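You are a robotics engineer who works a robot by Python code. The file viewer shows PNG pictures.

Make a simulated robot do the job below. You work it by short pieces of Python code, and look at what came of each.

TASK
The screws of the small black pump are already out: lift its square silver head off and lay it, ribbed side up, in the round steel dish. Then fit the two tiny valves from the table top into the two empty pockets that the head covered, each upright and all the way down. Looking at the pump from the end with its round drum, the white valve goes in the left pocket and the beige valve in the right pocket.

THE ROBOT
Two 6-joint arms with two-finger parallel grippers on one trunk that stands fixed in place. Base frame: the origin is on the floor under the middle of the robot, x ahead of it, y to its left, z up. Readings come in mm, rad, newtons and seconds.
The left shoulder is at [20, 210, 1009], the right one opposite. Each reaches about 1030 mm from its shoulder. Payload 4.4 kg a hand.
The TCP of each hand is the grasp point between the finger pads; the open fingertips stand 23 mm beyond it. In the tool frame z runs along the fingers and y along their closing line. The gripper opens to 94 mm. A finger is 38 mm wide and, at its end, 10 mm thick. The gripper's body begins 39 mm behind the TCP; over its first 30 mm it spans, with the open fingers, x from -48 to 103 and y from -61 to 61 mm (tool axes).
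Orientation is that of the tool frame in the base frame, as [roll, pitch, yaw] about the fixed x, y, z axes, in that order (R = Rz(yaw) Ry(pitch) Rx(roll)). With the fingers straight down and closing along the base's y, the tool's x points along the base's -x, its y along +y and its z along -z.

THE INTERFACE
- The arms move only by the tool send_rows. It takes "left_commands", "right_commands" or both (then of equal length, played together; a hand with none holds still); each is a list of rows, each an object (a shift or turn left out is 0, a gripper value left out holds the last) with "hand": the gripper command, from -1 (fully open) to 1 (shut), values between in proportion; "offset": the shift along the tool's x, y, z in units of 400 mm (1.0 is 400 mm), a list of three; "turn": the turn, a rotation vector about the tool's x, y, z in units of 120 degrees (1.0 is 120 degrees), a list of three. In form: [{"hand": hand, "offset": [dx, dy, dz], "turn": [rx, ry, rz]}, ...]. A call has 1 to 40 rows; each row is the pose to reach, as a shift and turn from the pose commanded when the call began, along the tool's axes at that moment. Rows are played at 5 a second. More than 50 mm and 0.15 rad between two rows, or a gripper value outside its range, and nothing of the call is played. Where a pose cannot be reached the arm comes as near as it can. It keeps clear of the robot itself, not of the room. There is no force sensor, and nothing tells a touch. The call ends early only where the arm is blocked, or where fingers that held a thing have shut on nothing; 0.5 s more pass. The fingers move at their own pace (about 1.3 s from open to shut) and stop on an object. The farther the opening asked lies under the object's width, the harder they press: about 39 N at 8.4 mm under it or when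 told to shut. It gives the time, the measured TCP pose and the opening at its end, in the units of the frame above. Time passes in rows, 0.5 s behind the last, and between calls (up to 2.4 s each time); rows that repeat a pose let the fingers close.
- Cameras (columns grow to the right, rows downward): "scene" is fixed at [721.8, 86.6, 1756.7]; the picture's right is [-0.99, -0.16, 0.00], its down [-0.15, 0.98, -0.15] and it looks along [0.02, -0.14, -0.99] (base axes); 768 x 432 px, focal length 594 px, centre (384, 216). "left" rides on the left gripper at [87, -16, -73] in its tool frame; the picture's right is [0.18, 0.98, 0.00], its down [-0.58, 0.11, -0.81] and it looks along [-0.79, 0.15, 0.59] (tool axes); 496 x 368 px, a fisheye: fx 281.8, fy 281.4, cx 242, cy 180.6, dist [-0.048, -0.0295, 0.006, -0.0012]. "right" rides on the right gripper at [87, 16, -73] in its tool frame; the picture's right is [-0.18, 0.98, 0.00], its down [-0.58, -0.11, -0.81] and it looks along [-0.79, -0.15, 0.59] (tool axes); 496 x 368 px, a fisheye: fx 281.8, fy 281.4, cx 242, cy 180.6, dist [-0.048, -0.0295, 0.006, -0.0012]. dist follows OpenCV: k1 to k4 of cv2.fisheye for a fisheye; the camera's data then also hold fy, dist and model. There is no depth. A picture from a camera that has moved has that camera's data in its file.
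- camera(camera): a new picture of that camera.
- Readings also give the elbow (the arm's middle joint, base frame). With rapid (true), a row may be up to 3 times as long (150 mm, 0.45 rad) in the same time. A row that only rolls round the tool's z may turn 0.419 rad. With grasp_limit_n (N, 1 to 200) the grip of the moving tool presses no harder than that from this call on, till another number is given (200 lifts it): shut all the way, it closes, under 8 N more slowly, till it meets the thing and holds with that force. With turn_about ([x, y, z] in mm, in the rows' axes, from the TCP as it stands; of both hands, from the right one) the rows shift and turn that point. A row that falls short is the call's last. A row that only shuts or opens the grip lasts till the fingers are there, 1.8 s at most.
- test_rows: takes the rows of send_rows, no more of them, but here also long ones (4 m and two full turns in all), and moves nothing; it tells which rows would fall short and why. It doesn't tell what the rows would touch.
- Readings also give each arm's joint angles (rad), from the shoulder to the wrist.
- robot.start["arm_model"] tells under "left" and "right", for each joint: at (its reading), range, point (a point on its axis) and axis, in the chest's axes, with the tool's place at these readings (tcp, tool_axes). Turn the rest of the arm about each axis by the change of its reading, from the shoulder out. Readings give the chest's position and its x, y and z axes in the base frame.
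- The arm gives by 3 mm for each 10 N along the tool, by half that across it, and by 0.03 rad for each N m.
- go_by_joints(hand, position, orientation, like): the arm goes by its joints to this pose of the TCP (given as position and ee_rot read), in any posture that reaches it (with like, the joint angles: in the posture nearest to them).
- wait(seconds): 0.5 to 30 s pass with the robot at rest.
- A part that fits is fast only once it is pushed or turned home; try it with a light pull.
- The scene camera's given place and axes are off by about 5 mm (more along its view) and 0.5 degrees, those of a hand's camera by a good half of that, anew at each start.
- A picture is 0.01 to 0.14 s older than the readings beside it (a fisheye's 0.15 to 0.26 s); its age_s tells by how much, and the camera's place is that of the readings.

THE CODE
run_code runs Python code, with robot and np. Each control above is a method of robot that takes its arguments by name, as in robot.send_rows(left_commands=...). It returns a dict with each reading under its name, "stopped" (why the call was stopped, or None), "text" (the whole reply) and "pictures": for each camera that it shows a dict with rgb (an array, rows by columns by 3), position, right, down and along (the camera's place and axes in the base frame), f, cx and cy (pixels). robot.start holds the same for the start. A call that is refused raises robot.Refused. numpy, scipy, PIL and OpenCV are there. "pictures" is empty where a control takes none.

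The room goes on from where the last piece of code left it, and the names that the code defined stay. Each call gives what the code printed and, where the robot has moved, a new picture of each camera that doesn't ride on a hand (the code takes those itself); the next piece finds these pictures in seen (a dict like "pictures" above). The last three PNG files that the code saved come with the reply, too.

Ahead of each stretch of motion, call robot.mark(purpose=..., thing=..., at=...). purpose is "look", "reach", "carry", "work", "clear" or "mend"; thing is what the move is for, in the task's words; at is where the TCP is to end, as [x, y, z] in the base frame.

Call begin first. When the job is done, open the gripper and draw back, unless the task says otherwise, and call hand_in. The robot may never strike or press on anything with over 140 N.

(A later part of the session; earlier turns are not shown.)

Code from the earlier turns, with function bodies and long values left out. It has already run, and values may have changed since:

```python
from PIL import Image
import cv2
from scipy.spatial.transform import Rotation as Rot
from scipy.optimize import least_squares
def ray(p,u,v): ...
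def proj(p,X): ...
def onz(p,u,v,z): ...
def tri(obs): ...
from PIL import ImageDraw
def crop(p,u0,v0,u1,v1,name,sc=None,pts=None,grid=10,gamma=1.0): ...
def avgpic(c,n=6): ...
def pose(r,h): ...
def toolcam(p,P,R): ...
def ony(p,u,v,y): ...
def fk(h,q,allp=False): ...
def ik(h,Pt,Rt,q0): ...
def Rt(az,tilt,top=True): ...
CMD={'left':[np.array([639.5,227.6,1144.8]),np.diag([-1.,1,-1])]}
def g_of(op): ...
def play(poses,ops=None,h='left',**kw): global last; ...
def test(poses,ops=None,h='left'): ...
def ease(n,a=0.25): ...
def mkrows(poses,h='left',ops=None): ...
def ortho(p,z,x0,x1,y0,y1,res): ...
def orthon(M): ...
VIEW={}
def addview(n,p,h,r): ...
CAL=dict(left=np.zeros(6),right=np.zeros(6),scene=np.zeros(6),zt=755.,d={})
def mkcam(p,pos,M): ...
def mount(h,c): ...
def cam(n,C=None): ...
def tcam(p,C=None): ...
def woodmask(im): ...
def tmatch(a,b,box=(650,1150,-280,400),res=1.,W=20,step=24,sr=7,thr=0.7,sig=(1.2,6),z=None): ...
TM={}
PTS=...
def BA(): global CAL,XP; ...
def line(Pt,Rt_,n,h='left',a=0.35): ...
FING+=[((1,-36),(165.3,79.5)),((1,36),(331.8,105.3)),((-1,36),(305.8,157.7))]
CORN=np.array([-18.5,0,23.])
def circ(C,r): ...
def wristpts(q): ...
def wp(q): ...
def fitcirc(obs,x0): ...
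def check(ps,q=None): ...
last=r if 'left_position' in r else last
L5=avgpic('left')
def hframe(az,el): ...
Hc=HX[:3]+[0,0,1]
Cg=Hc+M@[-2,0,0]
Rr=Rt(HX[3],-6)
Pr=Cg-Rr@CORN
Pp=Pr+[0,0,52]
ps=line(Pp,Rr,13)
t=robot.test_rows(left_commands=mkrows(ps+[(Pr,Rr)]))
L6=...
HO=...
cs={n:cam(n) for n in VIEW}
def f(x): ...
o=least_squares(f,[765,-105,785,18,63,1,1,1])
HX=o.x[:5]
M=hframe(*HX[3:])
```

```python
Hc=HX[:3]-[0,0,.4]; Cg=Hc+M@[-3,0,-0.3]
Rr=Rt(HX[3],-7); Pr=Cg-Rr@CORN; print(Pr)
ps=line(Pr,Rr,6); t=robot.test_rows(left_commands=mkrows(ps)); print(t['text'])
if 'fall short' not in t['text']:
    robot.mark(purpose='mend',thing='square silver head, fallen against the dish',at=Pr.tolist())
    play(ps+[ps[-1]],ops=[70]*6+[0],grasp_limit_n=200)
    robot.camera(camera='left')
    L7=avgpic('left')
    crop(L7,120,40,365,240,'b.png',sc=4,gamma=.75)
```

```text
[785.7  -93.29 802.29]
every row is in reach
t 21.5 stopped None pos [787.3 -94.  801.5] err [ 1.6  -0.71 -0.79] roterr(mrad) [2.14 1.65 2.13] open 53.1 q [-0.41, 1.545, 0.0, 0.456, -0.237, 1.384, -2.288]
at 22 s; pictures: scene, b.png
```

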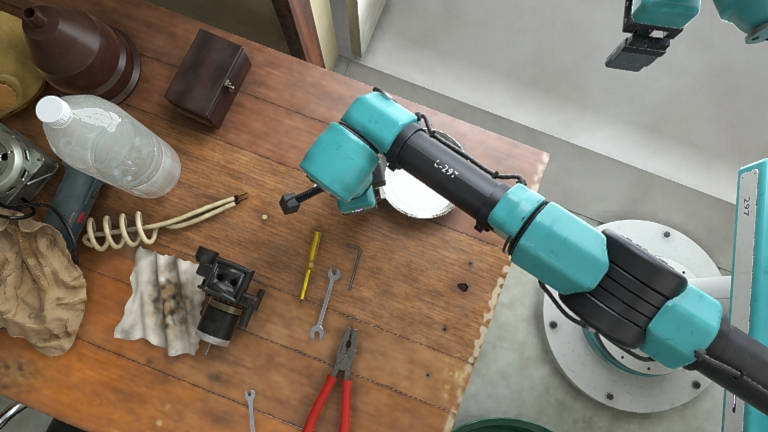

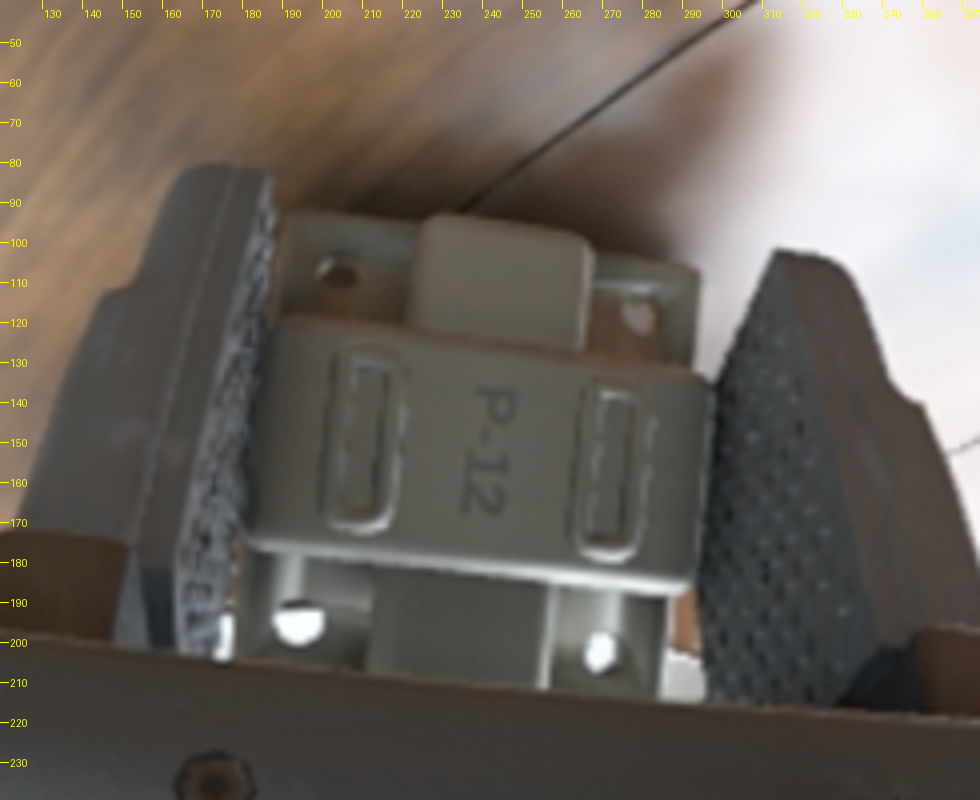

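```python
def sm(u,a,b): 
    x=np.clip((u-a)/(b-a),0,1); return x*x*(3-2*x)
Hin=(Rr.T@(Hc-Pr),Rr.T@M)   # head in the tool frame
Dc=np.array([686.6,-134.6,773.2]); azd=5
Hd=Dc+16*np.array([np.cos(np.radians(azd)),np.sin(np.radians(azd)),0])
def toolfor(C,az,el):
    R=hframe(az,el)@Hin[1].T; return C-R@Hin[0],R
N=17; ps=[]; rim=np.array([*Dc[:2],800])+75*np.stack([np.cos(np.linspace(0,6.283,400)),np.sin(np.linspace(0,6.283,400)),np.zeros(400)],1)
und=np.array([[a,b,0] for a in np.linspace(-28.5,28.5,30) for b in np.linspace(-26.7,26.7,15)])
for i in range(1,N+1):
    u=i/N; C=Hc+(Hd-Hc)*sm(u,.25,1); C[2]=Hc[2]+48*sm(u,0,.42)-(Hc[2]+48-812)*sm(u,.68,1)
    el=HX[4]*(1-sm(u,.15,.92)); az=HX[3]+(azd-HX[3])*sm(u,.25,1)
    ps.append(toolfor(C,az,el)); X=C+und@hframe(az,el).T
    print(C,round(el),round(np.linalg.norm(X[:,None]-rim[None],axis=2).min(),1),round(Rot.from_matrix(ps[-1][1]@ps[max(0,i-2)][1].T).magnitude(),3))
t=robot.test_rows(left_commands=mkrows(ps)); print(t['text'])
if 'fall short' not in t['text']:
    robot.mark(purpose='carry',thing='square silver head to the round steel dish',at=ps[-1][0].tolist())
    play(ps)
    robot.camera(camera='left')
    L8=avgpic('left'); addview('L8',L8,'left',last)
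    crop(L8,120,40,365,240,'b.png',sc=4,gamma=.75)
    R8=avgpic('right'); crop(R8,270,0,430,150,'c.png',sc=6)
```

```text
[ 764.66 -100.86  787.05] 61 2.4 0.0
[ 764.66 -100.86  793.67] 61 5.6 0.0
[ 764.66 -100.86  802.79] 61 10.0 0.004
[ 764.66 -100.86  812.8 ] 59 15.1 0.033
[ 764.04 -101.19  822.13] 55 20.2 0.062
[ 761.47 -102.52  829.2 ] 50 23.4 0.085
[ 757.23 -104.73  832.43] 45 24.1 0.104
[ 751.7  -107.61  832.49] 38 22.6 0.116
[ 745.22 -110.99  832.49] 31 21.5 0.123
[ 738.15 -114.66  832.49] 24 21.6 0.124
[ 730.86 -118.46  832.49] 18 23.9 0.12
[ 723.71 -122.19  832.1 ] 11 26.4 0.109
[ 717.04 -125.65  828.94] 6 26.9 0.093
[ 711.24 -128.68  823.82] 3 26.4 0.071
[ 706.64 -131.07  818.27] 0 26.0 0.043
[ 703.63 -132.64  813.82] 0 25.9 0.015
[ 702.54 -133.21  812.  ] 0 26.0 0.005
every row is in reach
t 25.2 stopped None pos [ 699.5 -134.   841.2] err [ 1.59 -0.39  0.99] roterr(mrad) [ 0.31  0.42 -0.79] open 53.1 q [-0.457, 1.143, 0.0, 1.773, -2.238, 0.862, -0.623]
at 25 s; pictures: scene, b.png, c.png
```

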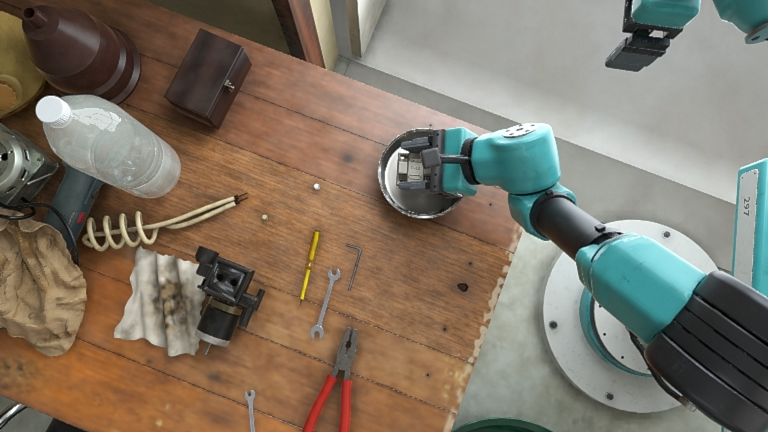

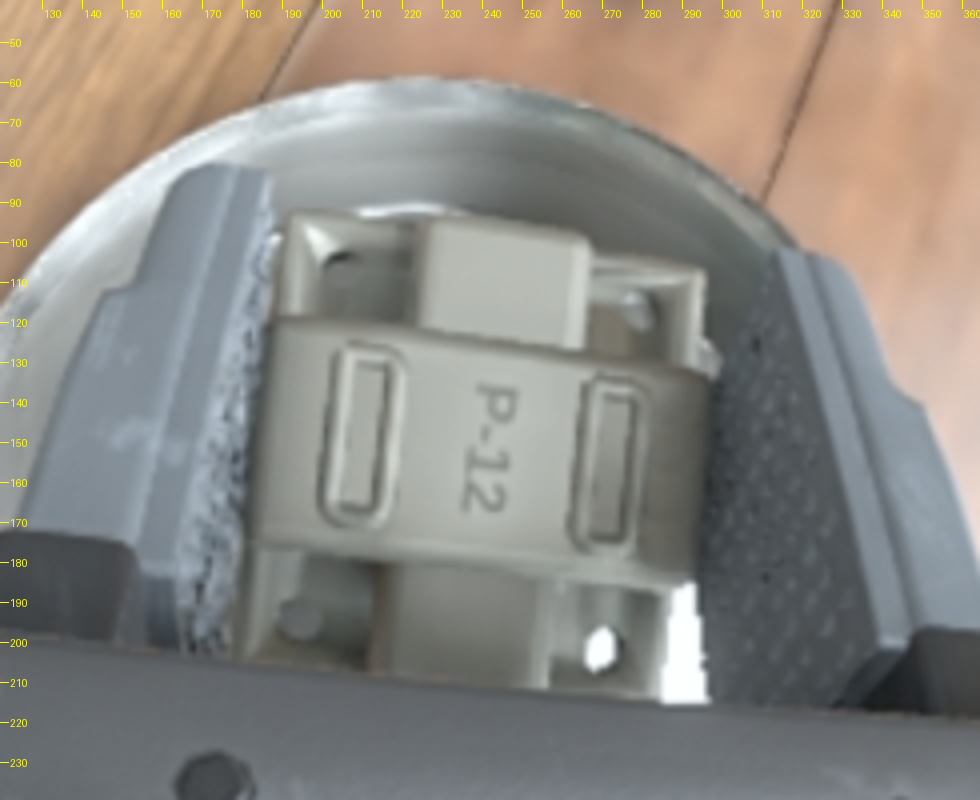

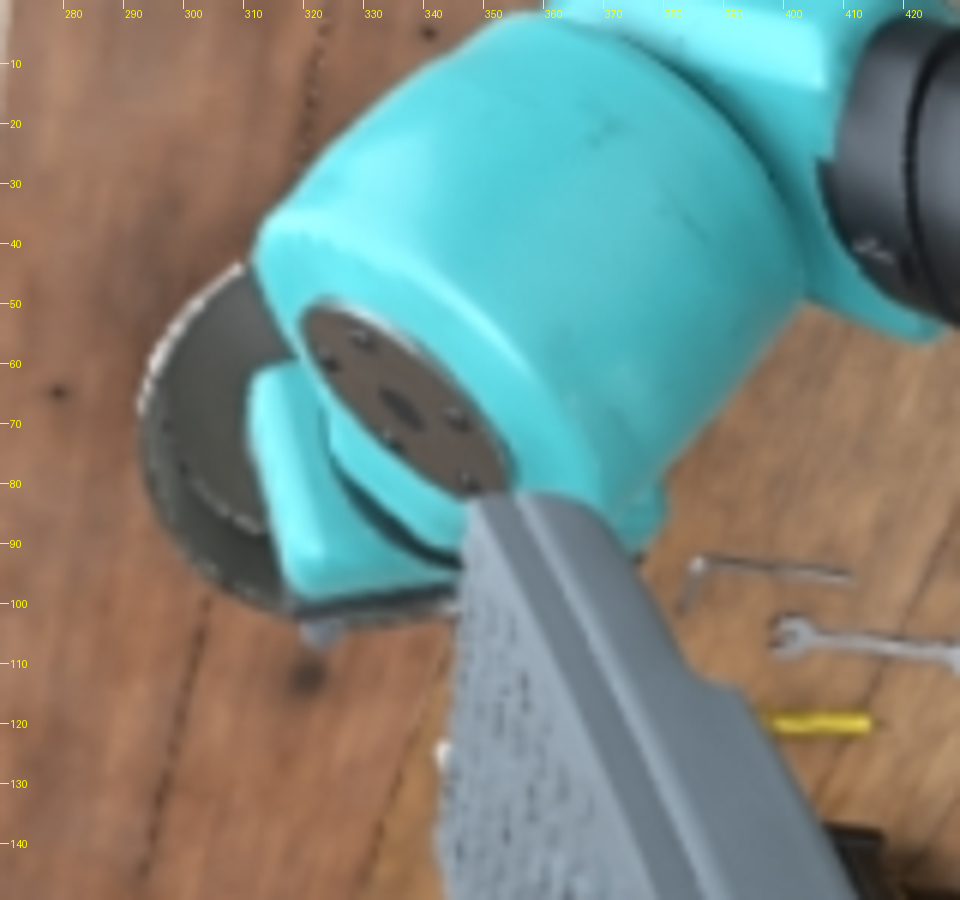

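```python
Pq,Rq=toolfor(Hd+[2,0,0.3],azd,0)
robot.mark(purpose='carry',thing='square silver head to the round steel dish',at=Pq.tolist())
play(line(Pq,Rq,7))
robot.camera(camera='left')
L9=avgpic('left'); addview('L9',L9,'left',last)
crop(L9,70,30,410,240,'b.png',sc=4,gamma=.75,pts=proj(cam('L9'),np.vstack([circ(Dc,63),circ([*Dc[:2],800],75)])))
crop(L5,70,30,410,240,'a.png',sc=4,gamma=.75,pts=proj(cam('L5'),np.vstack([circ(Dc,63),circ([*Dc[:2],800],75)])))
crop(L6,70,30,410,240,'c.png',sc=4,gamma=.75,pts=proj(cam('L6'),np.vstack([circ(Dc,63),circ([*Dc[:2],800],75)])))
```

```text
t 26.8 stopped None pos [ 700.4 -135.1  802.4] err [ 0.49 -1.49  0.69] roterr(mrad) [-1.65  1.25  1.64] open 53.1 q [-0.433, 1.206, 0.0, 1.744, -2.285, 0.876, -0.583]
at 27 s; pictures: scene, b.png, a.png, c.png
```

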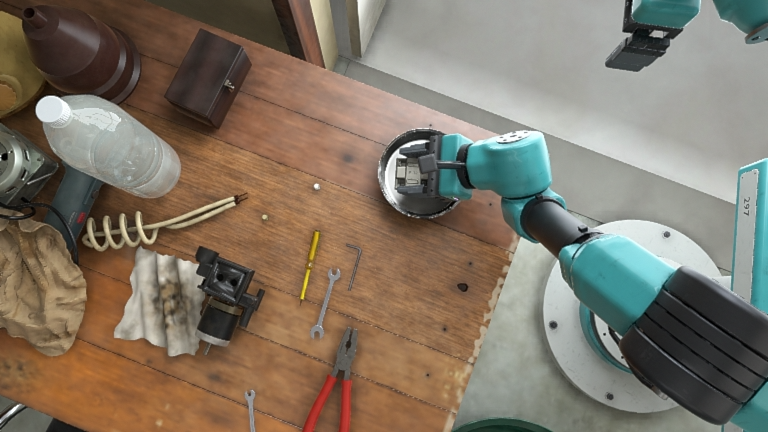

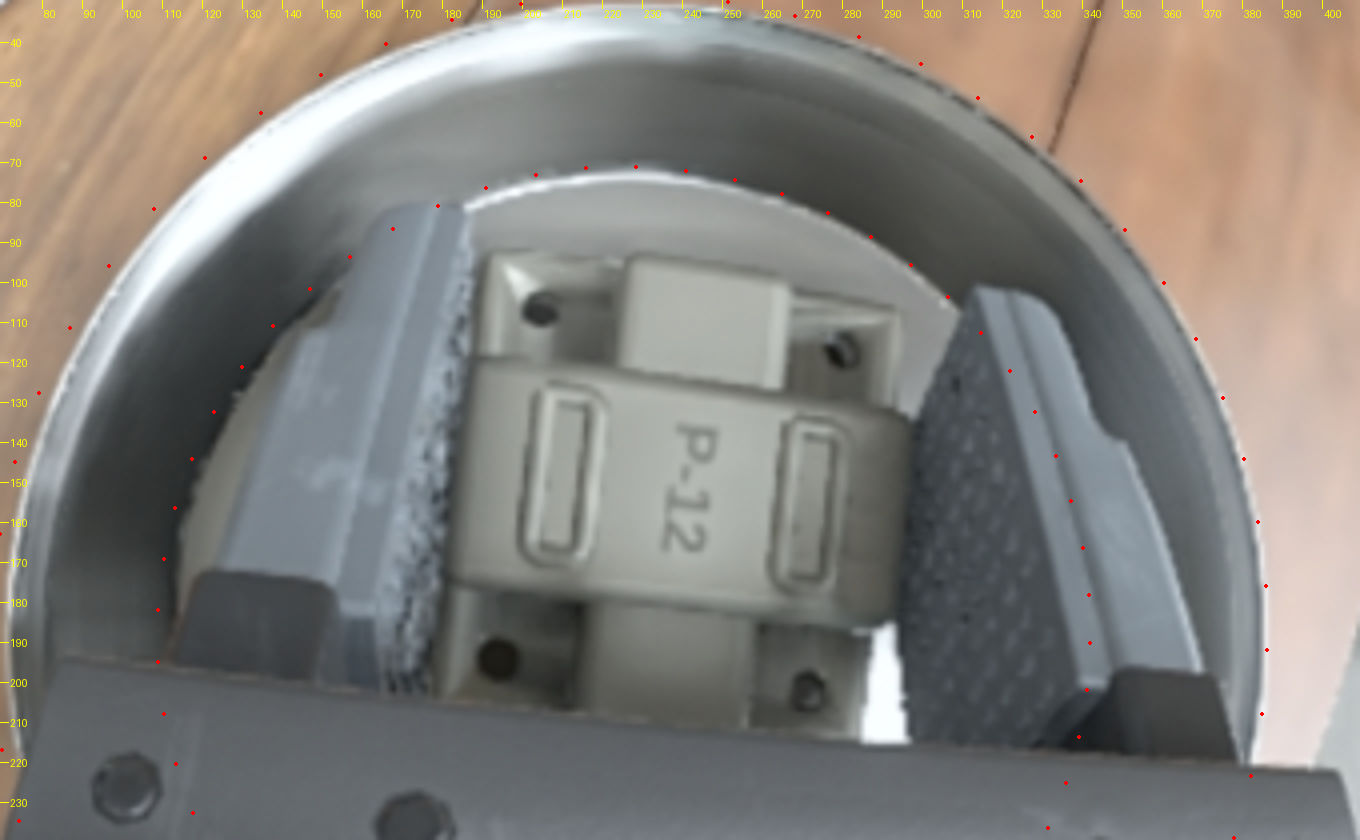

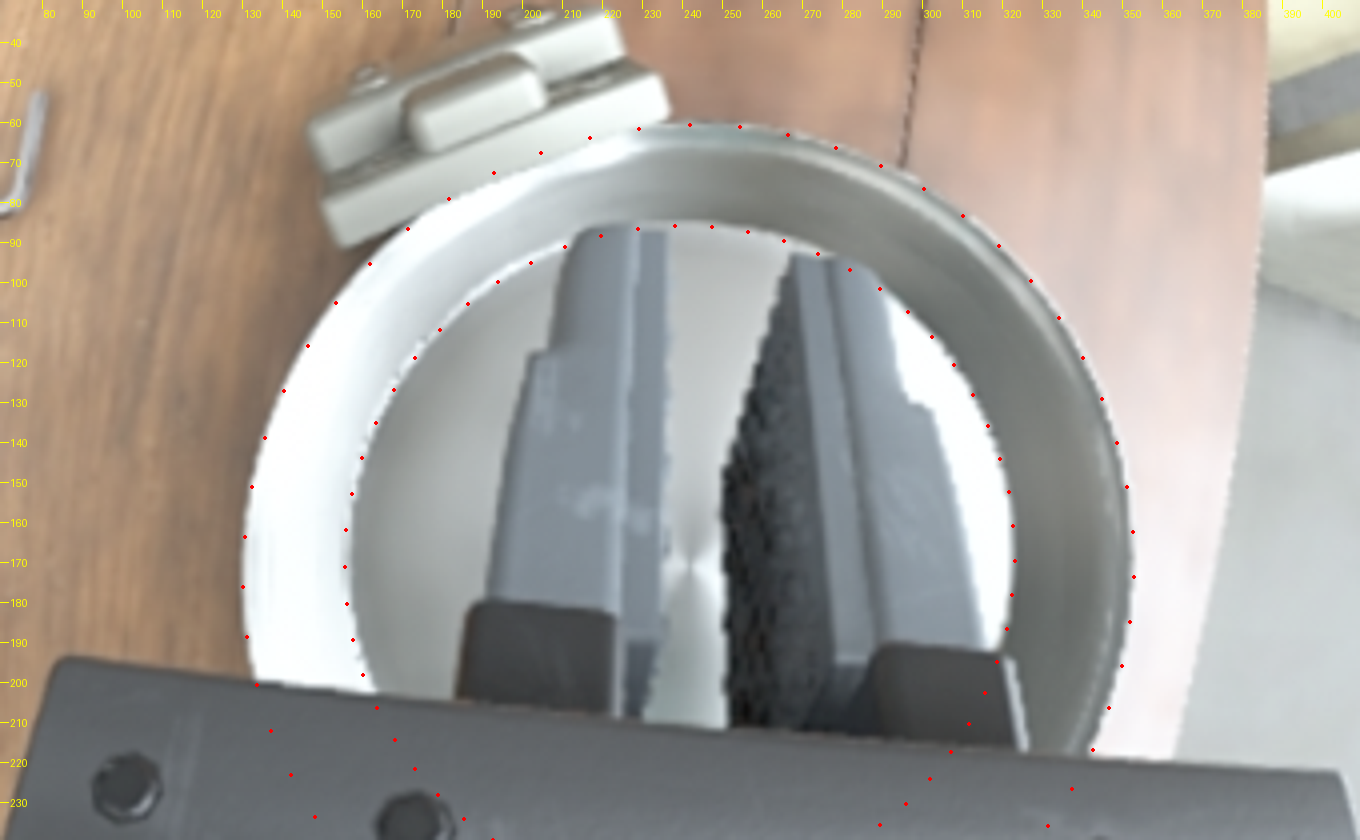

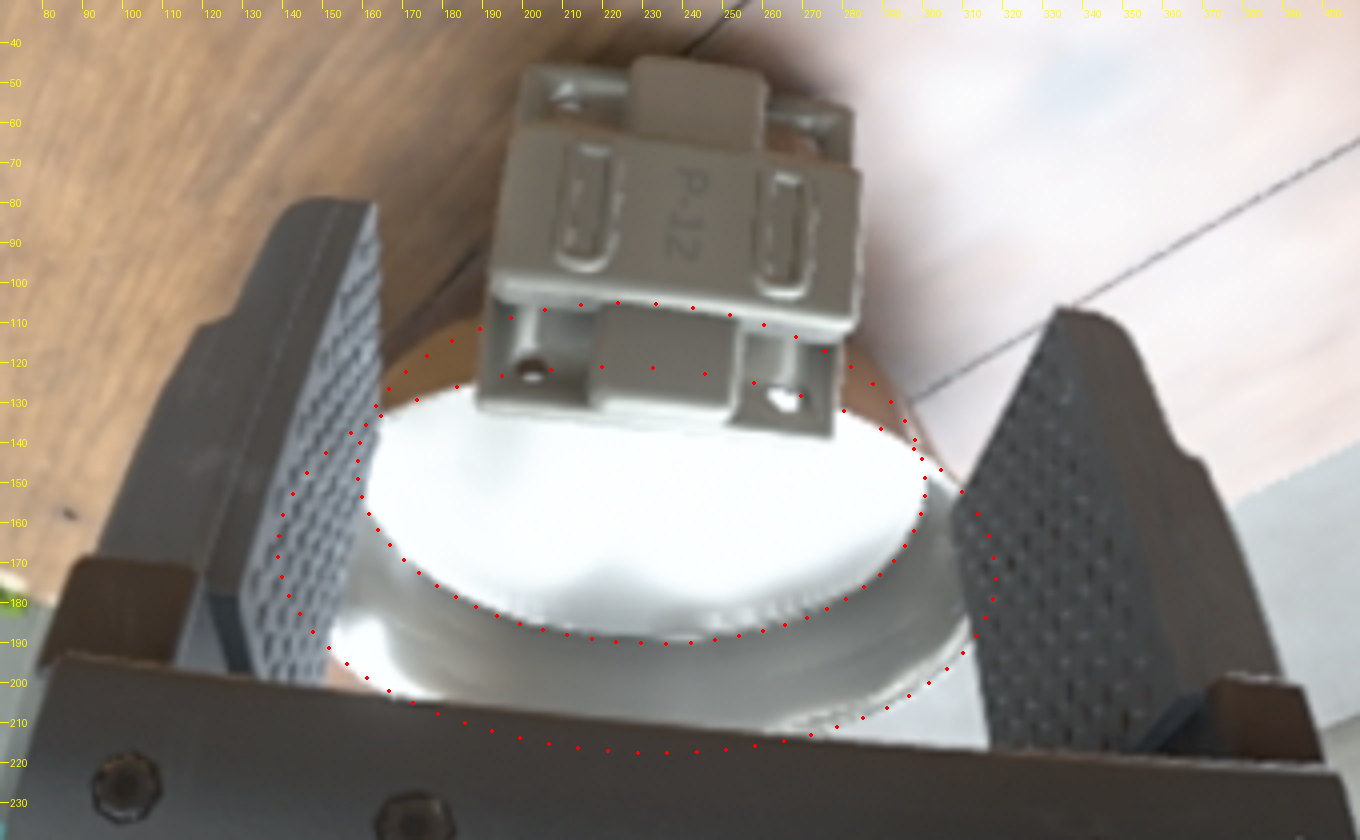

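```python
Wv=tri([(cam('S0'),316.2,186.2),(cam('L0'),73.5,76.8)]); print(Wv,onz(cam('S0'),316,185.8,771))
print('pockets',onz(cam('S0'),219.6,276.9,848),onz(cam('S0'),233.4,282.3,848))
Pq2=Pq-[0,0,1.5]
robot.mark(purpose='clear',thing='square silver head in the round steel dish',at=(Pq+[0,0,45]).tolist())
play([(Pq2,Rq),(Pq2,Rq)],ops=[None,66])
robot.camera(camera='left'); L10=avgpic('left',3); crop(L10,70,30,410,240,'a.png',sc=3,gamma=.75)
Rv=Rt(-13,45); fv=np.array([np.cos(np.radians(-13)),np.sin(np.radians(-13)),0]); lv=np.cross([0,0,1.],fv)
Wv=onz(cam('S0'),316,185.8,771)
Ph=np.array([*Wv[:2],759+45])-Rv@CORN-fv*45
N=15; ps=[]; v=Rot.from_matrix(Rv@Rq.T).as_rotvec()
for i in range(1,N+1):
    u=i/N; p=Pq2+(Ph-Pq2)*sm(u,.25,1); p[2]=Pq2[2]+(855-Pq2[2])*sm(u,0,.42)+(Ph[2]-855)*sm(u,.65,1)
    ps.append((p,Rot.from_rotvec(v*sm(u,.2,1)).as_matrix()@Rq))
q=check(ps); check([(np.array([*Wv[:2],762])-Rv@CORN,Rv)],q); test(ps)
```

```text
(array([860.14, -92.07, 766.29]), [0.49, 0.49]) [860.24 -91.47 771.  ]
pockets [969.03  81.73 848.  ] [947.05  86.55 848.  ]
t 27.5 stopped None pos [ 700.6 -134.9  801.9] err [ 0.69 -1.29  1.69] roterr(mrad) [-0.3  -0.63  0.26] open 66.0 q [-0.433, 1.208, 0.0, 1.744, -2.288, 0.88, -0.583]
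[ 699.91 -133.61  803.91] [-0.43  1.2   0.    1.75 -2.29  0.88 -0.58] 0.0 link [514.73 -59.35 860.36] 823
[ 699.91 -133.61  813.27] [-0.44  1.19  0.    1.75 -2.28  0.87 -0.59] 0.0 link [514.25 -60.   868.98] 832
[ 699.91 -133.61  825.65] [-0.45  1.17  0.    1.76 -2.26  0.87 -0.61] 0.0 link [513.58 -60.92 880.35] 843
[ 700.08 -133.53  838.42] [-0.45  1.14  0.    1.77 -2.24  0.85 -0.63] 0.0 link [513.5  -60.94 892.39] 855
[ 703.8  -131.79  848.96] [-0.45  1.13  0.    1.77 -2.24  0.83 -0.65] 0.0 link [517.64 -57.91 902.63] 866
[ 711.7  -128.1   854.64] [-0.44  1.11  0.    1.76 -2.25  0.79 -0.69] 0.0 link [526.6  -51.75 908.52] 872
[ 722.83 -122.9   855.  ] [-0.42  1.11  0.    1.73 -2.26  0.74 -0.72] 0.0 link [539.39 -43.14 909.6 ] 874
[ 736.23 -116.64  855.  ] [-0.39  1.11  0.    1.7  -2.28  0.68 -0.76] 0.0 link [554.59 -33.34 910.34] 875
[ 750.94 -109.76  855.  ] [-0.37  1.11  0.    1.67 -2.29  0.62 -0.81] 0.0 link [571.03 -23.2  910.97] 876
[ 766.01 -102.72  854.86] [-0.34  1.12  0.    1.63 -2.29  0.55 -0.87] 0.0 link [587.56 -13.5  911.32] 877
[780.48 -95.96 851.9 ] [-0.32  1.13  0.    1.58 -2.28  0.49 -0.92] 0.0 link [603.3   -4.57 908.91] 875
[793.4  -89.92 846.48] [-0.3   1.14  0.    1.54 -2.28  0.44 -0.98] 0.0 link [617.24   3.06 904.05] 870
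[803.81 -85.06 840.38] [-0.28  1.16  0.    1.51 -2.27  0.39 -1.02] 0.0 link [628.3    8.87 898.42] 865
[810.76 -81.81 835.4 ] [-0.27  1.17  0.    1.48 -2.26  0.37 -1.05] 0.0 link [635.57  12.52 893.75] 861
[813.29 -80.63 833.34] [-0.27  1.17  0.    1.47 -2.25  0.36 -1.06] 0.0 link [638.19  13.81 891.81] 859
[857.14 -90.75 791.34] [-0.26  1.32  0.    1.25 -2.1   0.31 -1.23] 0.0 link [672.92 -11.7  844.39] 813
every row is in reach
at 28 s; pictures: scene, a.png
```

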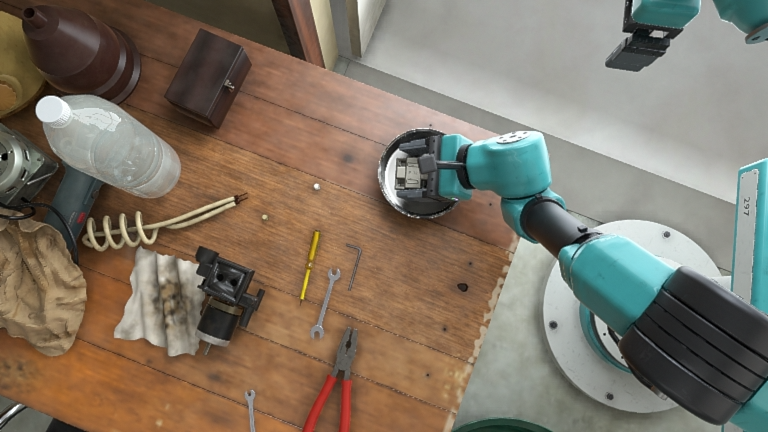

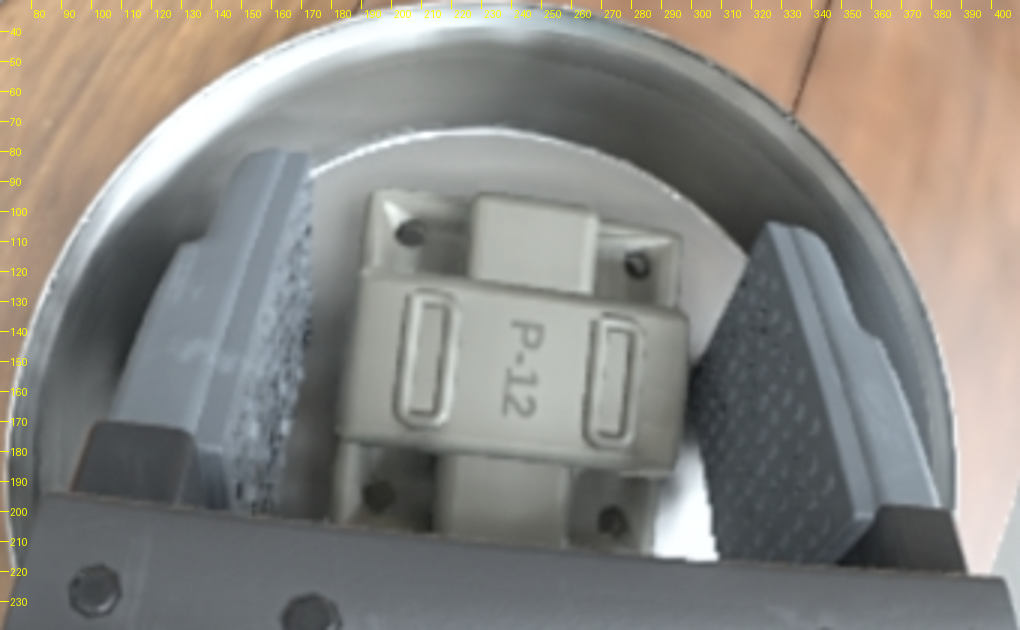

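```python
robot.mark(purpose='reach',thing='white valve',at=Ph.tolist())
play(ps,ops=[66]*5+[32]*10)
def look(n,k=8):
    robot.camera(camera='left'); p=avgpic('left',k); addview(n,p,'left',last)
    V=VIEW[n]; V['P']=(2*V['P']+CMD['left'][0])/3; V['R']=orthon(2*V['R']+CMD['left'][1]); V['cmd']=[x.copy() for x in CMD['left']]; V['r']=last
    return p
W1=look('W1')
crop(W1,0,0,496,368,'a.png',sc=2,grid=50)
u,v=proj(cam('W1'),Wv).round().astype(int); print(u,v)
crop(W1,u-20,v-18,u+20,v+22,'b.png',sc=20,grid=5,pts=proj(cam('W1'),Wv))
```

```text
t 31.0 stopped None pos [814.4 -81.5 833.7] err [ 1.11 -0.87  0.36] roterr(mrad) [ 1.41  1.11 -2.98] open 32.0 q [-0.267, 1.176, 0.0, 1.466, -2.248, 0.356, -1.068]
240 77
at 31 s; pictures: scene, a.png, b.png
```

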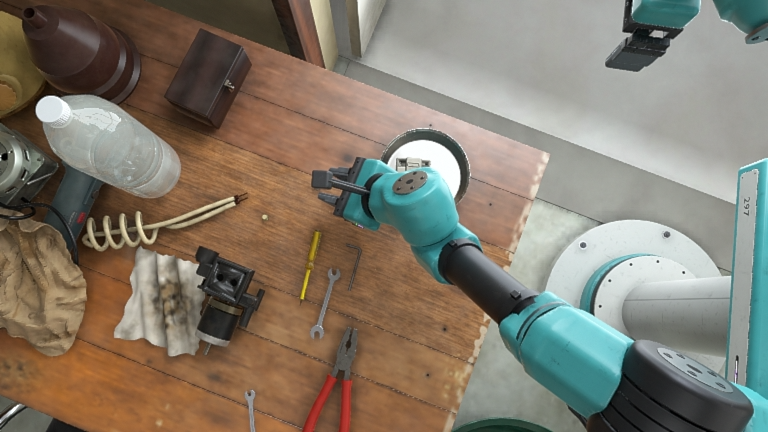

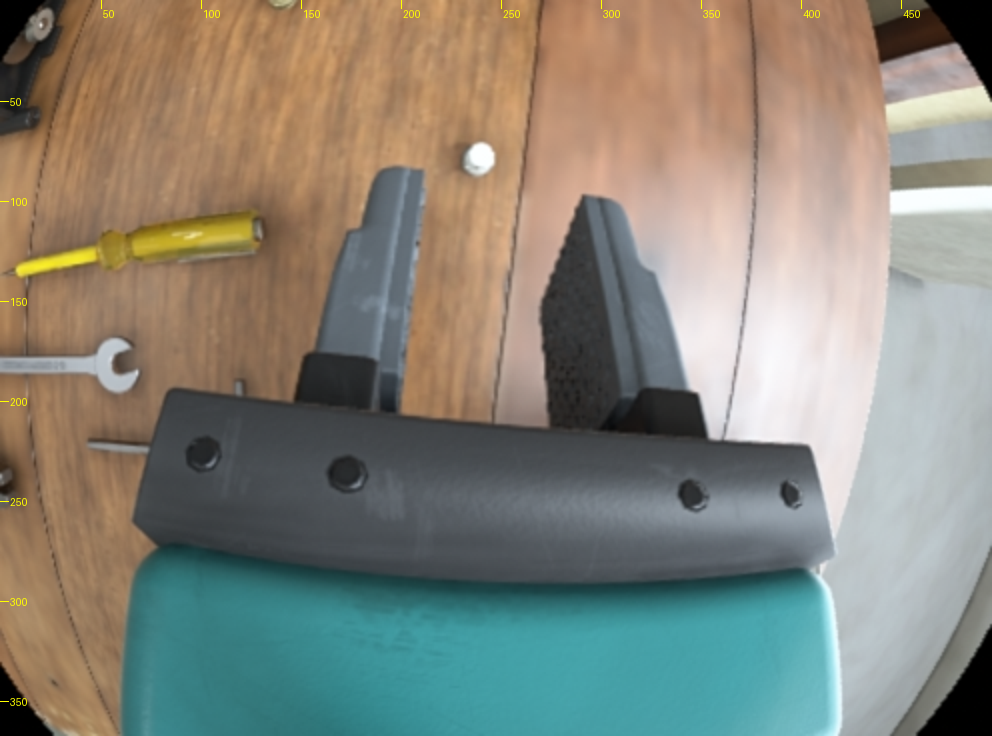

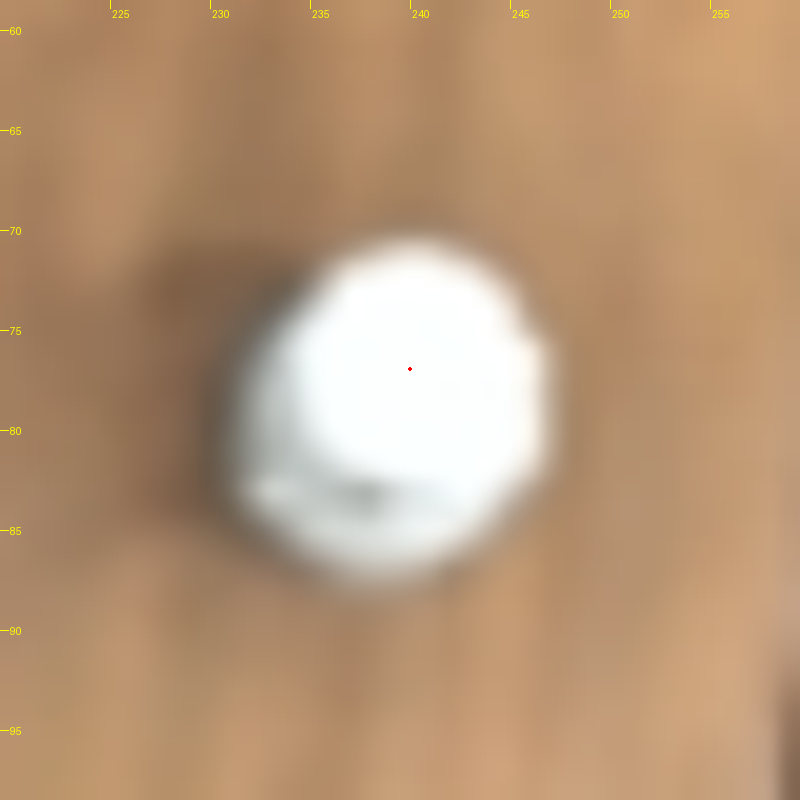

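```python
tiles=[]
for nm,X in [('white',np.array([*Wv[:2],765])),('beige',np.array([936.6,-27.4,765]))]:
    for n in VIEW:
        c=cam(n); u,v=proj(c,X); H,W=c['rgb'].shape[:2]
        d=X-c['position']
        if d@c['along']<0 or not(2<u<W-2 and -3<v<(H if n=='S0' else 215)): continue
        mmpp=np.linalg.norm(d)/c['f']; hw=14/mmpp
        uu,vv=np.meshgrid(np.linspace(u-hw,u+hw,280),np.linspace(v-hw,v+hw,280))
        I=Image.fromarray(cv2.remap(c['rgb'],uu.astype(np.float32),vv.astype(np.float32),cv2.INTER_CUBIC))
        D=ImageDraw.Draw(I); D.text((3,3),f"{nm} {n} zen {np.degrees(np.arccos(-d[2]/np.linalg.norm(d))):.0f} {mmpp:.2f}",fill=(255,255,0))
        for z in (759,771):
            a,b=(proj(c,[*X[:2],z])-[u-hw,v-hw])*280/(2*hw); D.ellipse([a-1,b-1,a+1,b+1],fill=(255,0,0))
        tiles.append(np.array(I))
while len(tiles)%4: tiles.append(tiles[0]*0)
Image.fromarray(np.vstack([np.hstack(tiles[i:i+4]) for i in range(0,len(tiles),4)])).save('a.png')
crop(W1,170,70,330,225,'b.png',sc=7,gamma=.6)
```

```text
at 31 s; pictures: a.png, b.png
```

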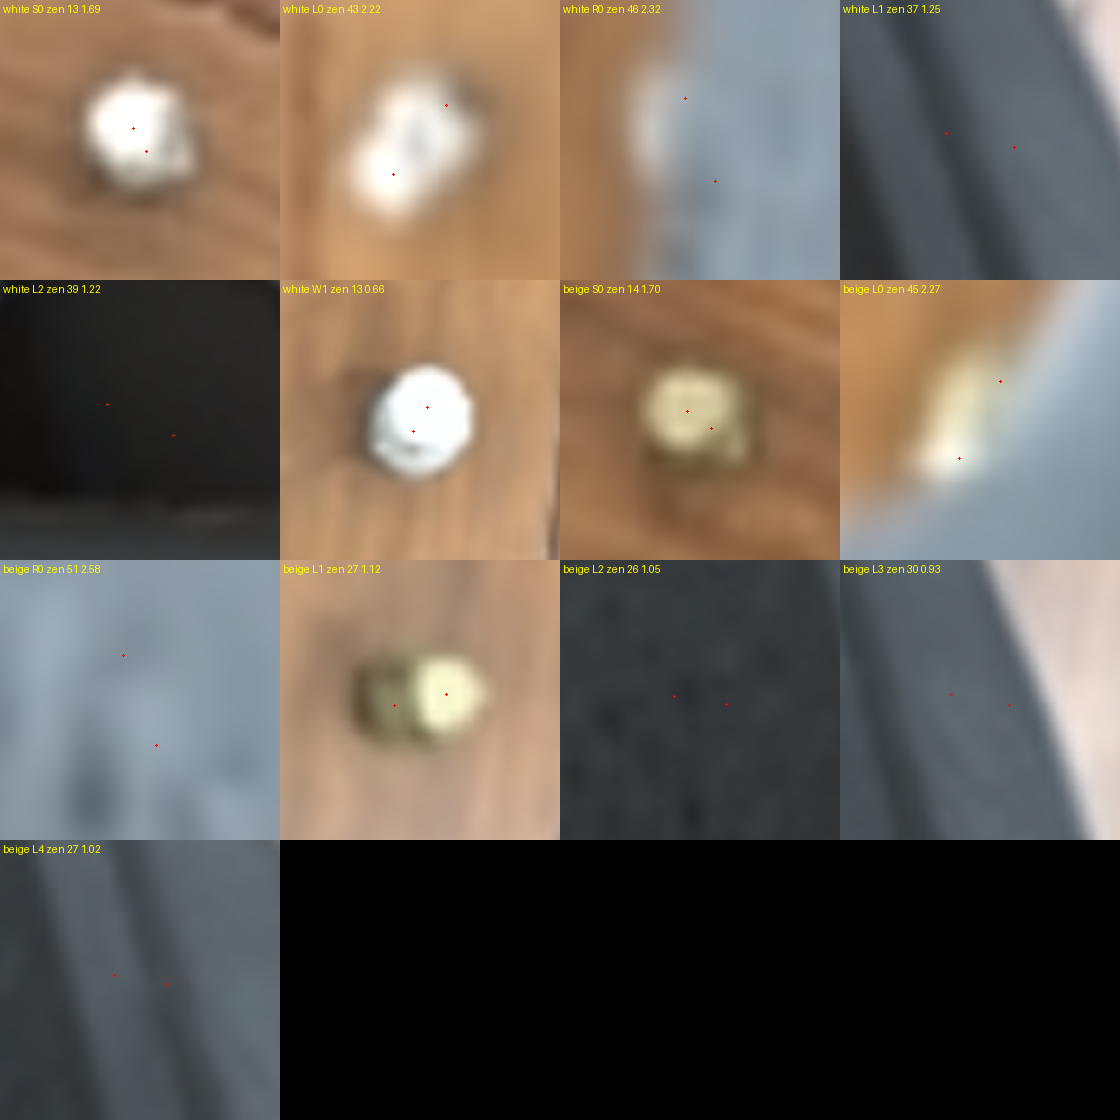

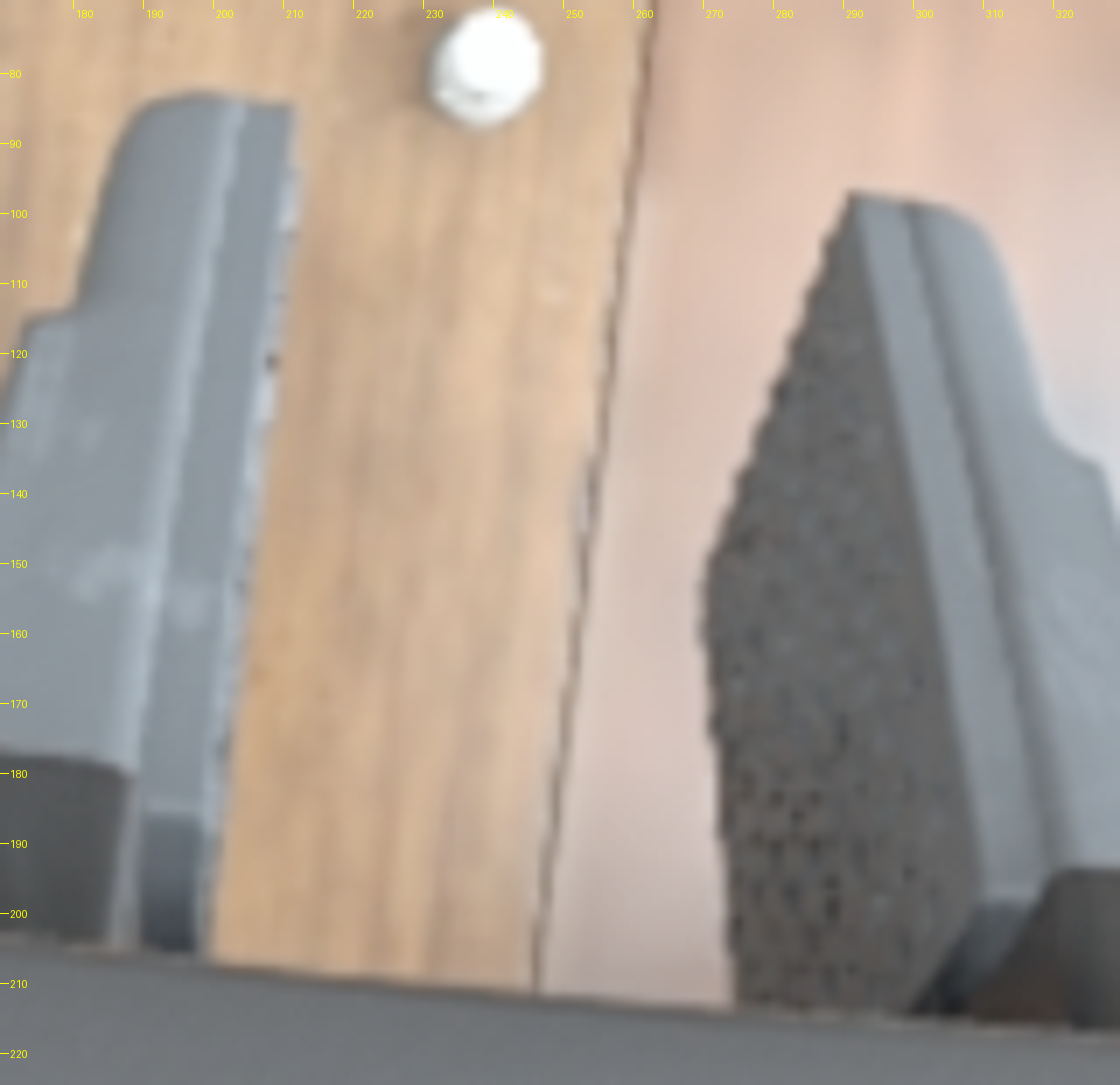

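```python
CORN=np.array([-18.,0,22.7])
Wv=onz(cam('W1'),240,76.4,771); print(Wv)
Pw=np.array([*Wv[:2],769.])-Rv@CORN
robot.mark(purpose='reach',thing='white valve',at=Pw.tolist())
play(line(Pw,Rv,7),ops=[24]*7)
W2=look('W2')
crop(W2,0,0,496,368,'a.png',sc=2,grid=50)
u,v=proj(cam('W2'),Wv).round().astype(int)
crop(W2,u-40,v-30,u+40,v+30,'b.png',sc=14,grid=5,pts=proj(cam('W2'),Wv),gamma=1.6)
Bv=np.array([936.6,-27.4,771]); u,v=proj(cam('W2'),Bv).round().astype(int)
crop(W2,u-17,v-17,u+23,v+23,'c.png',sc=20,grid=5,pts=proj(cam('W2'),np.array([Bv,Bv-[0,0,12]])))
```

```text
[860.6 -91.5 771. ]
t 32.8 stopped None pos [859.3 -91.8 798.3] err [ 1.94 -1.05  0.52] roterr(mrad) [ 1.41  1.11 -2.98] open 24.3 q [-0.262, 1.311, 0.0, 1.255, -2.073, 0.311, -1.258]
at 33 s; pictures: scene, a.png, b.png, c.png
```

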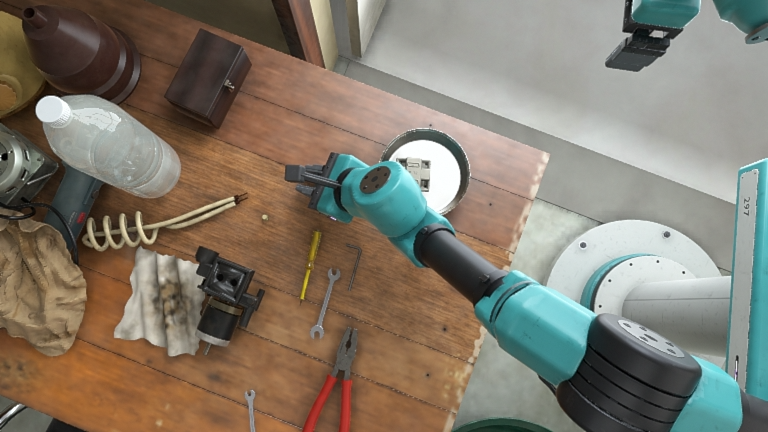

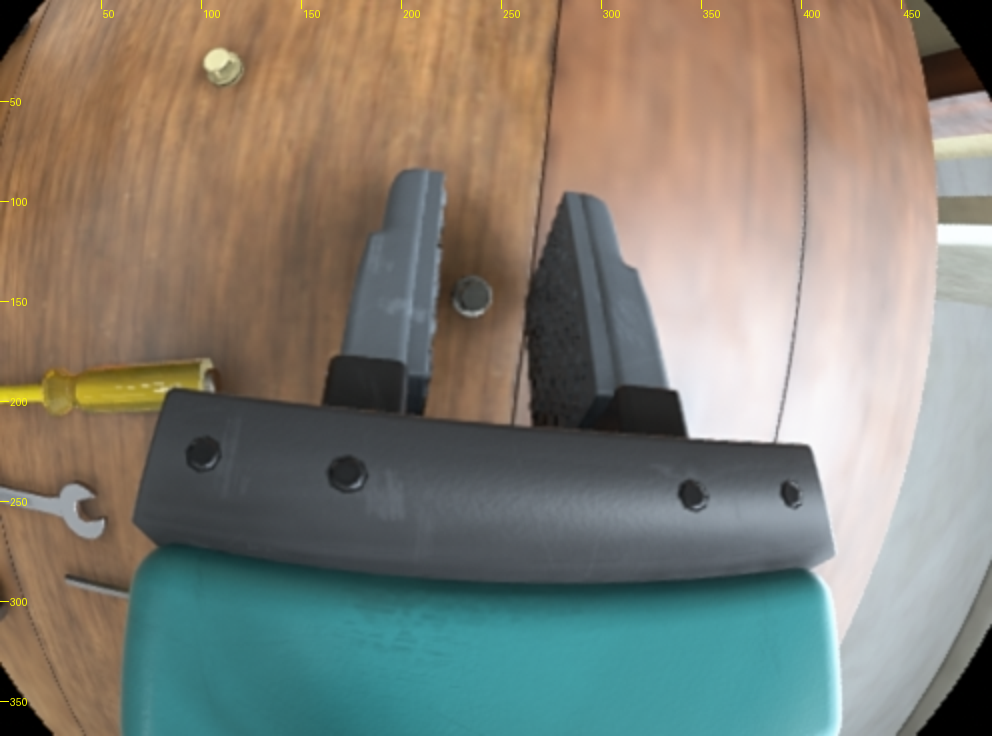

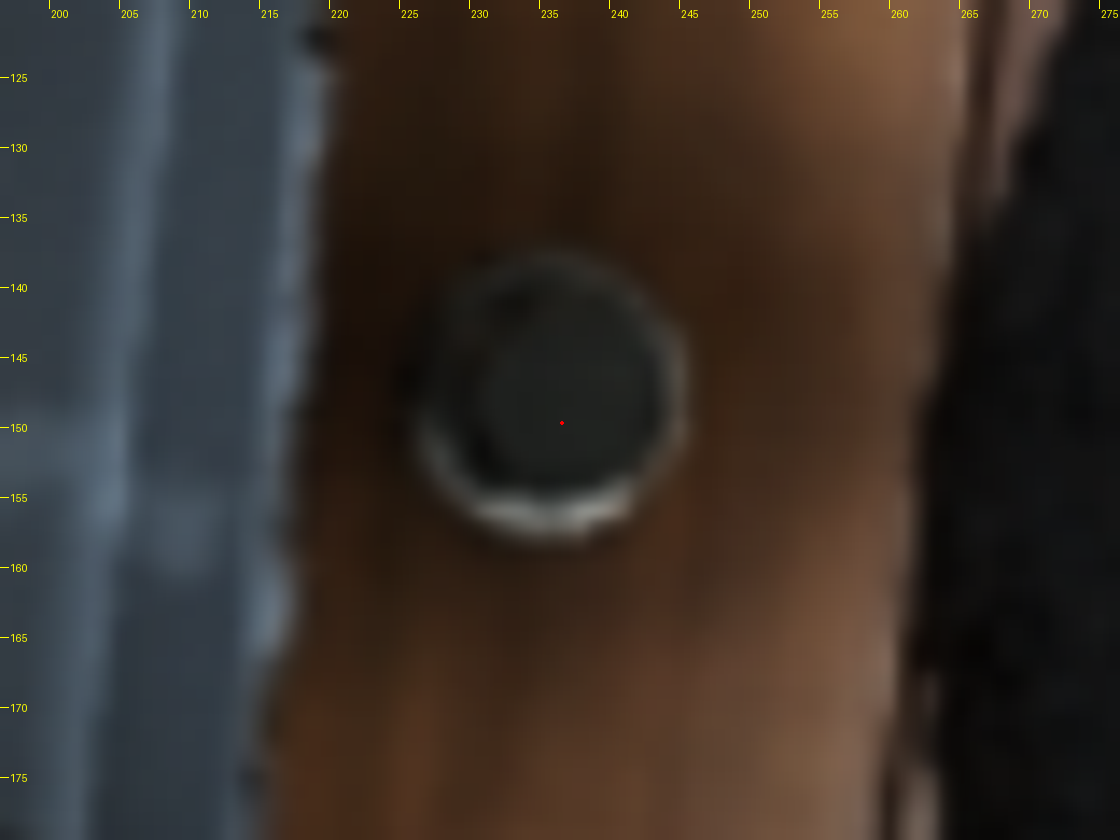

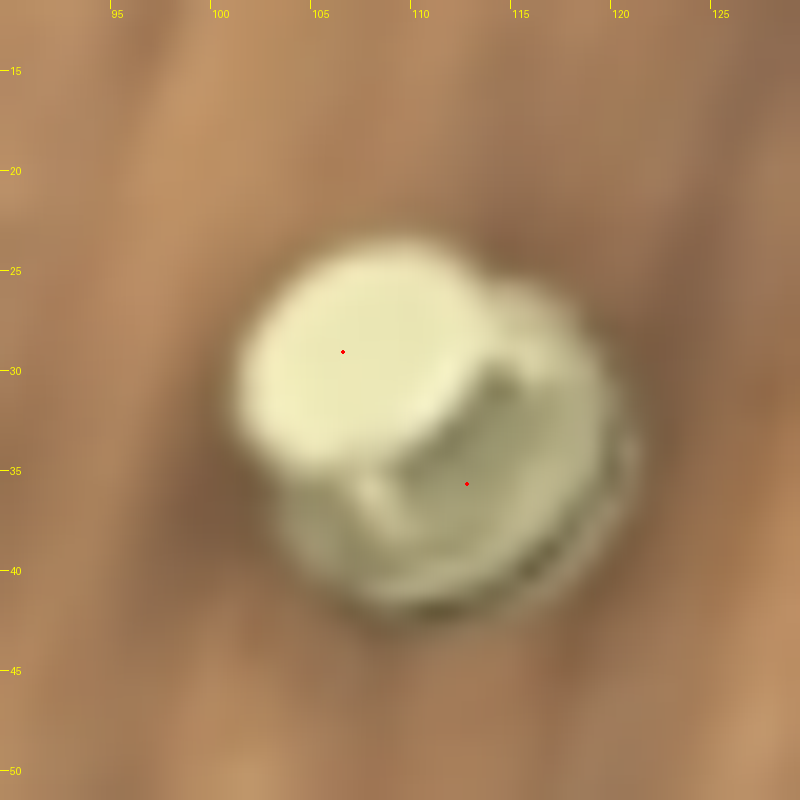

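```python
for a,b in [('W1','W2'),('L5','W1'),('L1','W2'),('L4','W2'),('S0','W1'),('L2','W1')]: TM[a,b]=tmatch(a,b,box=(740,1000,-260,100),sig=(1.1,6),step=18,W=14,sr=5)
PTS['beige'].append(('W2',107.5,29.2)); PTS['white']=[('S0',316,185.8),('W1',240,76.4),('W2',236.7,147.4)]
FING+=[((1,-16),(211.3,84.3)),((1,16),(291,96.3))]
for n in ['L8','L9']: VIEW.pop(n,None)
BA()
def circz(c,pts,z):
    X=np.array([onz(c,u,v,z)[:2] for u,v in pts]); o=least_squares(lambda x:np.linalg.norm(X-x[:2],axis=1)-x[2],[*X.mean(0),4]); return o.x
c=cam('W2')
for z in (770,771,772): print('knob',z,circz(c,[(101.2,31),(103.5,25.8),(109,23.3),(112.5,24.8),(113.8,28),(111,33),(105.5,35),(102.5,34)],z))
for z in (762,763,764,765,766): print('foot',z,circz(c,[(115,25.5),(118.5,28),(119.8,32.5),(117.5,37.5),(113.5,40.5),(109,41.3),(105.5,40.3),(103.3,37)],z))
print([onz(c,u,v,759)[:2]-XP['beige'][:2] for u,v in [(121.5,34),(119.5,39),(116,41.8),(111,43)]])
def truepose(n):
    V=VIEW[n]; d=CAL['d'].get(n,np.zeros(6)); return V['P']+d[:3],Rot.from_rotvec(d[3:]/1000).as_matrix()@V['R']
P,R=truepose('W2'); print('true-cmd',P-CMD['left'][0],'corner',P+R@[-CAL['w'],0,CAL['tip']],'white',onz(c,236.7,147.4,771))
tc=tcam(W2)
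pts=proj(tc,np.array([[x,12.15,CAL['tip']] for x in np.linspace(-CAL['w'],CAL['w'],8)]+[[-CAL['w'],12.15,z] for z in np.linspace(-10,20,6)]+[[x,-12.15,CAL['tip']] for x in np.linspace(-CAL['w'],CAL['w'],8)]+[[-CAL['w'],0,CAL['tip']]]))
crop(W2,190,80,300,215,'b.png',sc=8,grid=5,pts=pts,gamma=.6)
```

```text
W1 W2 18
L5 W1 2
L1 W2 16
L4 W2 0
S0 W1 36
L2 W1 0
rms [1.15, 0.57, 0.47, 1.72]
{'left': array([-3.53,  0.42, -0.51,  3.81,  5.67,  6.55]), 'right': array([ 0.01,  1.04,  2.07, -0.34, -1.15, -1.25]), 'scene': array([ -0.54,  -0.91, -13.64,  -1.05,   2.46,  -6.51]), 'zt': np.float64(758.6130799573142), 'w': np.float64(18.116558126865495), 'tip': np.float64(22.473074329887204)} sd left [0.19 0.12 0.44 0.75 0.76 0.93] zt 0.5297575059762725
{'L0': array([-1.17, -0.05,  0.63,  2.08, -0.39, -0.18]), 'R0': array([-0.  ,  0.06, -0.12, -0.01, -0.17,  0.08]), 'L1': array([ 0.65, -0.85,  0.66,  0.06, -0.29,  3.74]), 'L2': array([-0.95, -0.36, -0.86, -0.29,  1.34,  6.82]), 'L3': array([-0.4 ,  0.3 ,  0.32, -1.24, -0.77, -2.49]), 'L4': array([-0.13,  0.07, -1.77, -0.94,  0.39, -2.4 ]), 'L5': array([ 0.68,  0.06, -0.02,  0.11, -0.62, -1.41]), 'L6': array([ 1.55,  1.39, -0.2 , -0.38, -0.83, -5.24]), 'W1': array([ 0.1 , -0.41,  0.19,  0.01, -0.36, -1.25]), 'W2': array([-0.33, -0.2 ,  1.26,  0.22, -0.36,  0.14])}
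h1 [976.05  60.66 854.18] [0.45 0.47 1.52]
h2 [933.86  70.58 855.13] [0.39 0.36 1.15]
h3 [942.33 107.68 854.19] [0.39 0.3  1.22]
h4 [984.55  97.93 854.61] [0.51 0.32 1.72]
sd [853.34  95.89 765.48] [0.52 0.51 1.18]
beige [936.85 -27.57 770.39] [0.5  0.38 0.89]
allen_end [779.32  71.3  761.32] [0.54 0.62 1.05]
allen_corner [772.76   1.29 760.62] [0.42 0.42 0.76]
plier_hole [766.11 155.33 772.18] [0.81 0.67 1.61]
slotL [962.32  97.9  864.67] [0.45 0.35 1.63]
slotR [956.39  69.84 862.3 ] [0.44 0.47 1.69]
ribNR [941.27  61.8  864.81] [0.41 0.51 1.6 ]
ribFR [965.6   55.96 862.68] [0.47 0.59 1.78]
cNR [925.99  64.55 855.97] [0.43 0.5  1.68]
cFR [981.41  51.18 853.19] [0.6  0.69 2.09]
cFL [993.22 103.89 854.37] [0.69 0.38 2.03]
cNL [936.3  116.8  853.39] [0.43 0.36 1.67]
rib2NR [930.32  80.48 861.08] [0.42 0.4  1.58]
fit [922.74 108.87 844.87] [0.45 0.35 1.78]
lug [1003.15   99.69  837.21] [0.84 0.38 2.41]
shaft [986.21 203.8  788.99] [0.67 0.87 2.24]
box [1008.4    81.33  839.02] [0.93 0.48 2.53]
dishc [ 686.51 -134.89  772.89] [0.52 0.51 1.55]
knotA [596.34  37.74 758.26] [0.72 0.59 0.86]
white [861.25 -92.29 768.21] [0.41 0.4  1.85]
knob 770 [937.18 -27.38   3.88]
knob 771 [936.69 -27.74   3.85]
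knob 772 [936.2  -28.11   3.82]
foot 762 [937.25 -27.37   5.33]
foot 763 [936.78 -27.71   5.29]
foot 764 [936.32 -28.05   5.26]
foot 765 [935.85 -28.4    5.22]
foot 766 [935.39 -28.74   5.19]
[array([-0.33, -5.32]), array([-3.47, -4.11]), array([-4.81, -1.89]), array([-4.78,  1.36])]
true-cmd [ 0.56 -0.83  1.61] corner [860.94 -92.26 770.69] white [861.4  -91.98 771.  ]
at 33 s; pictures: b.png
```

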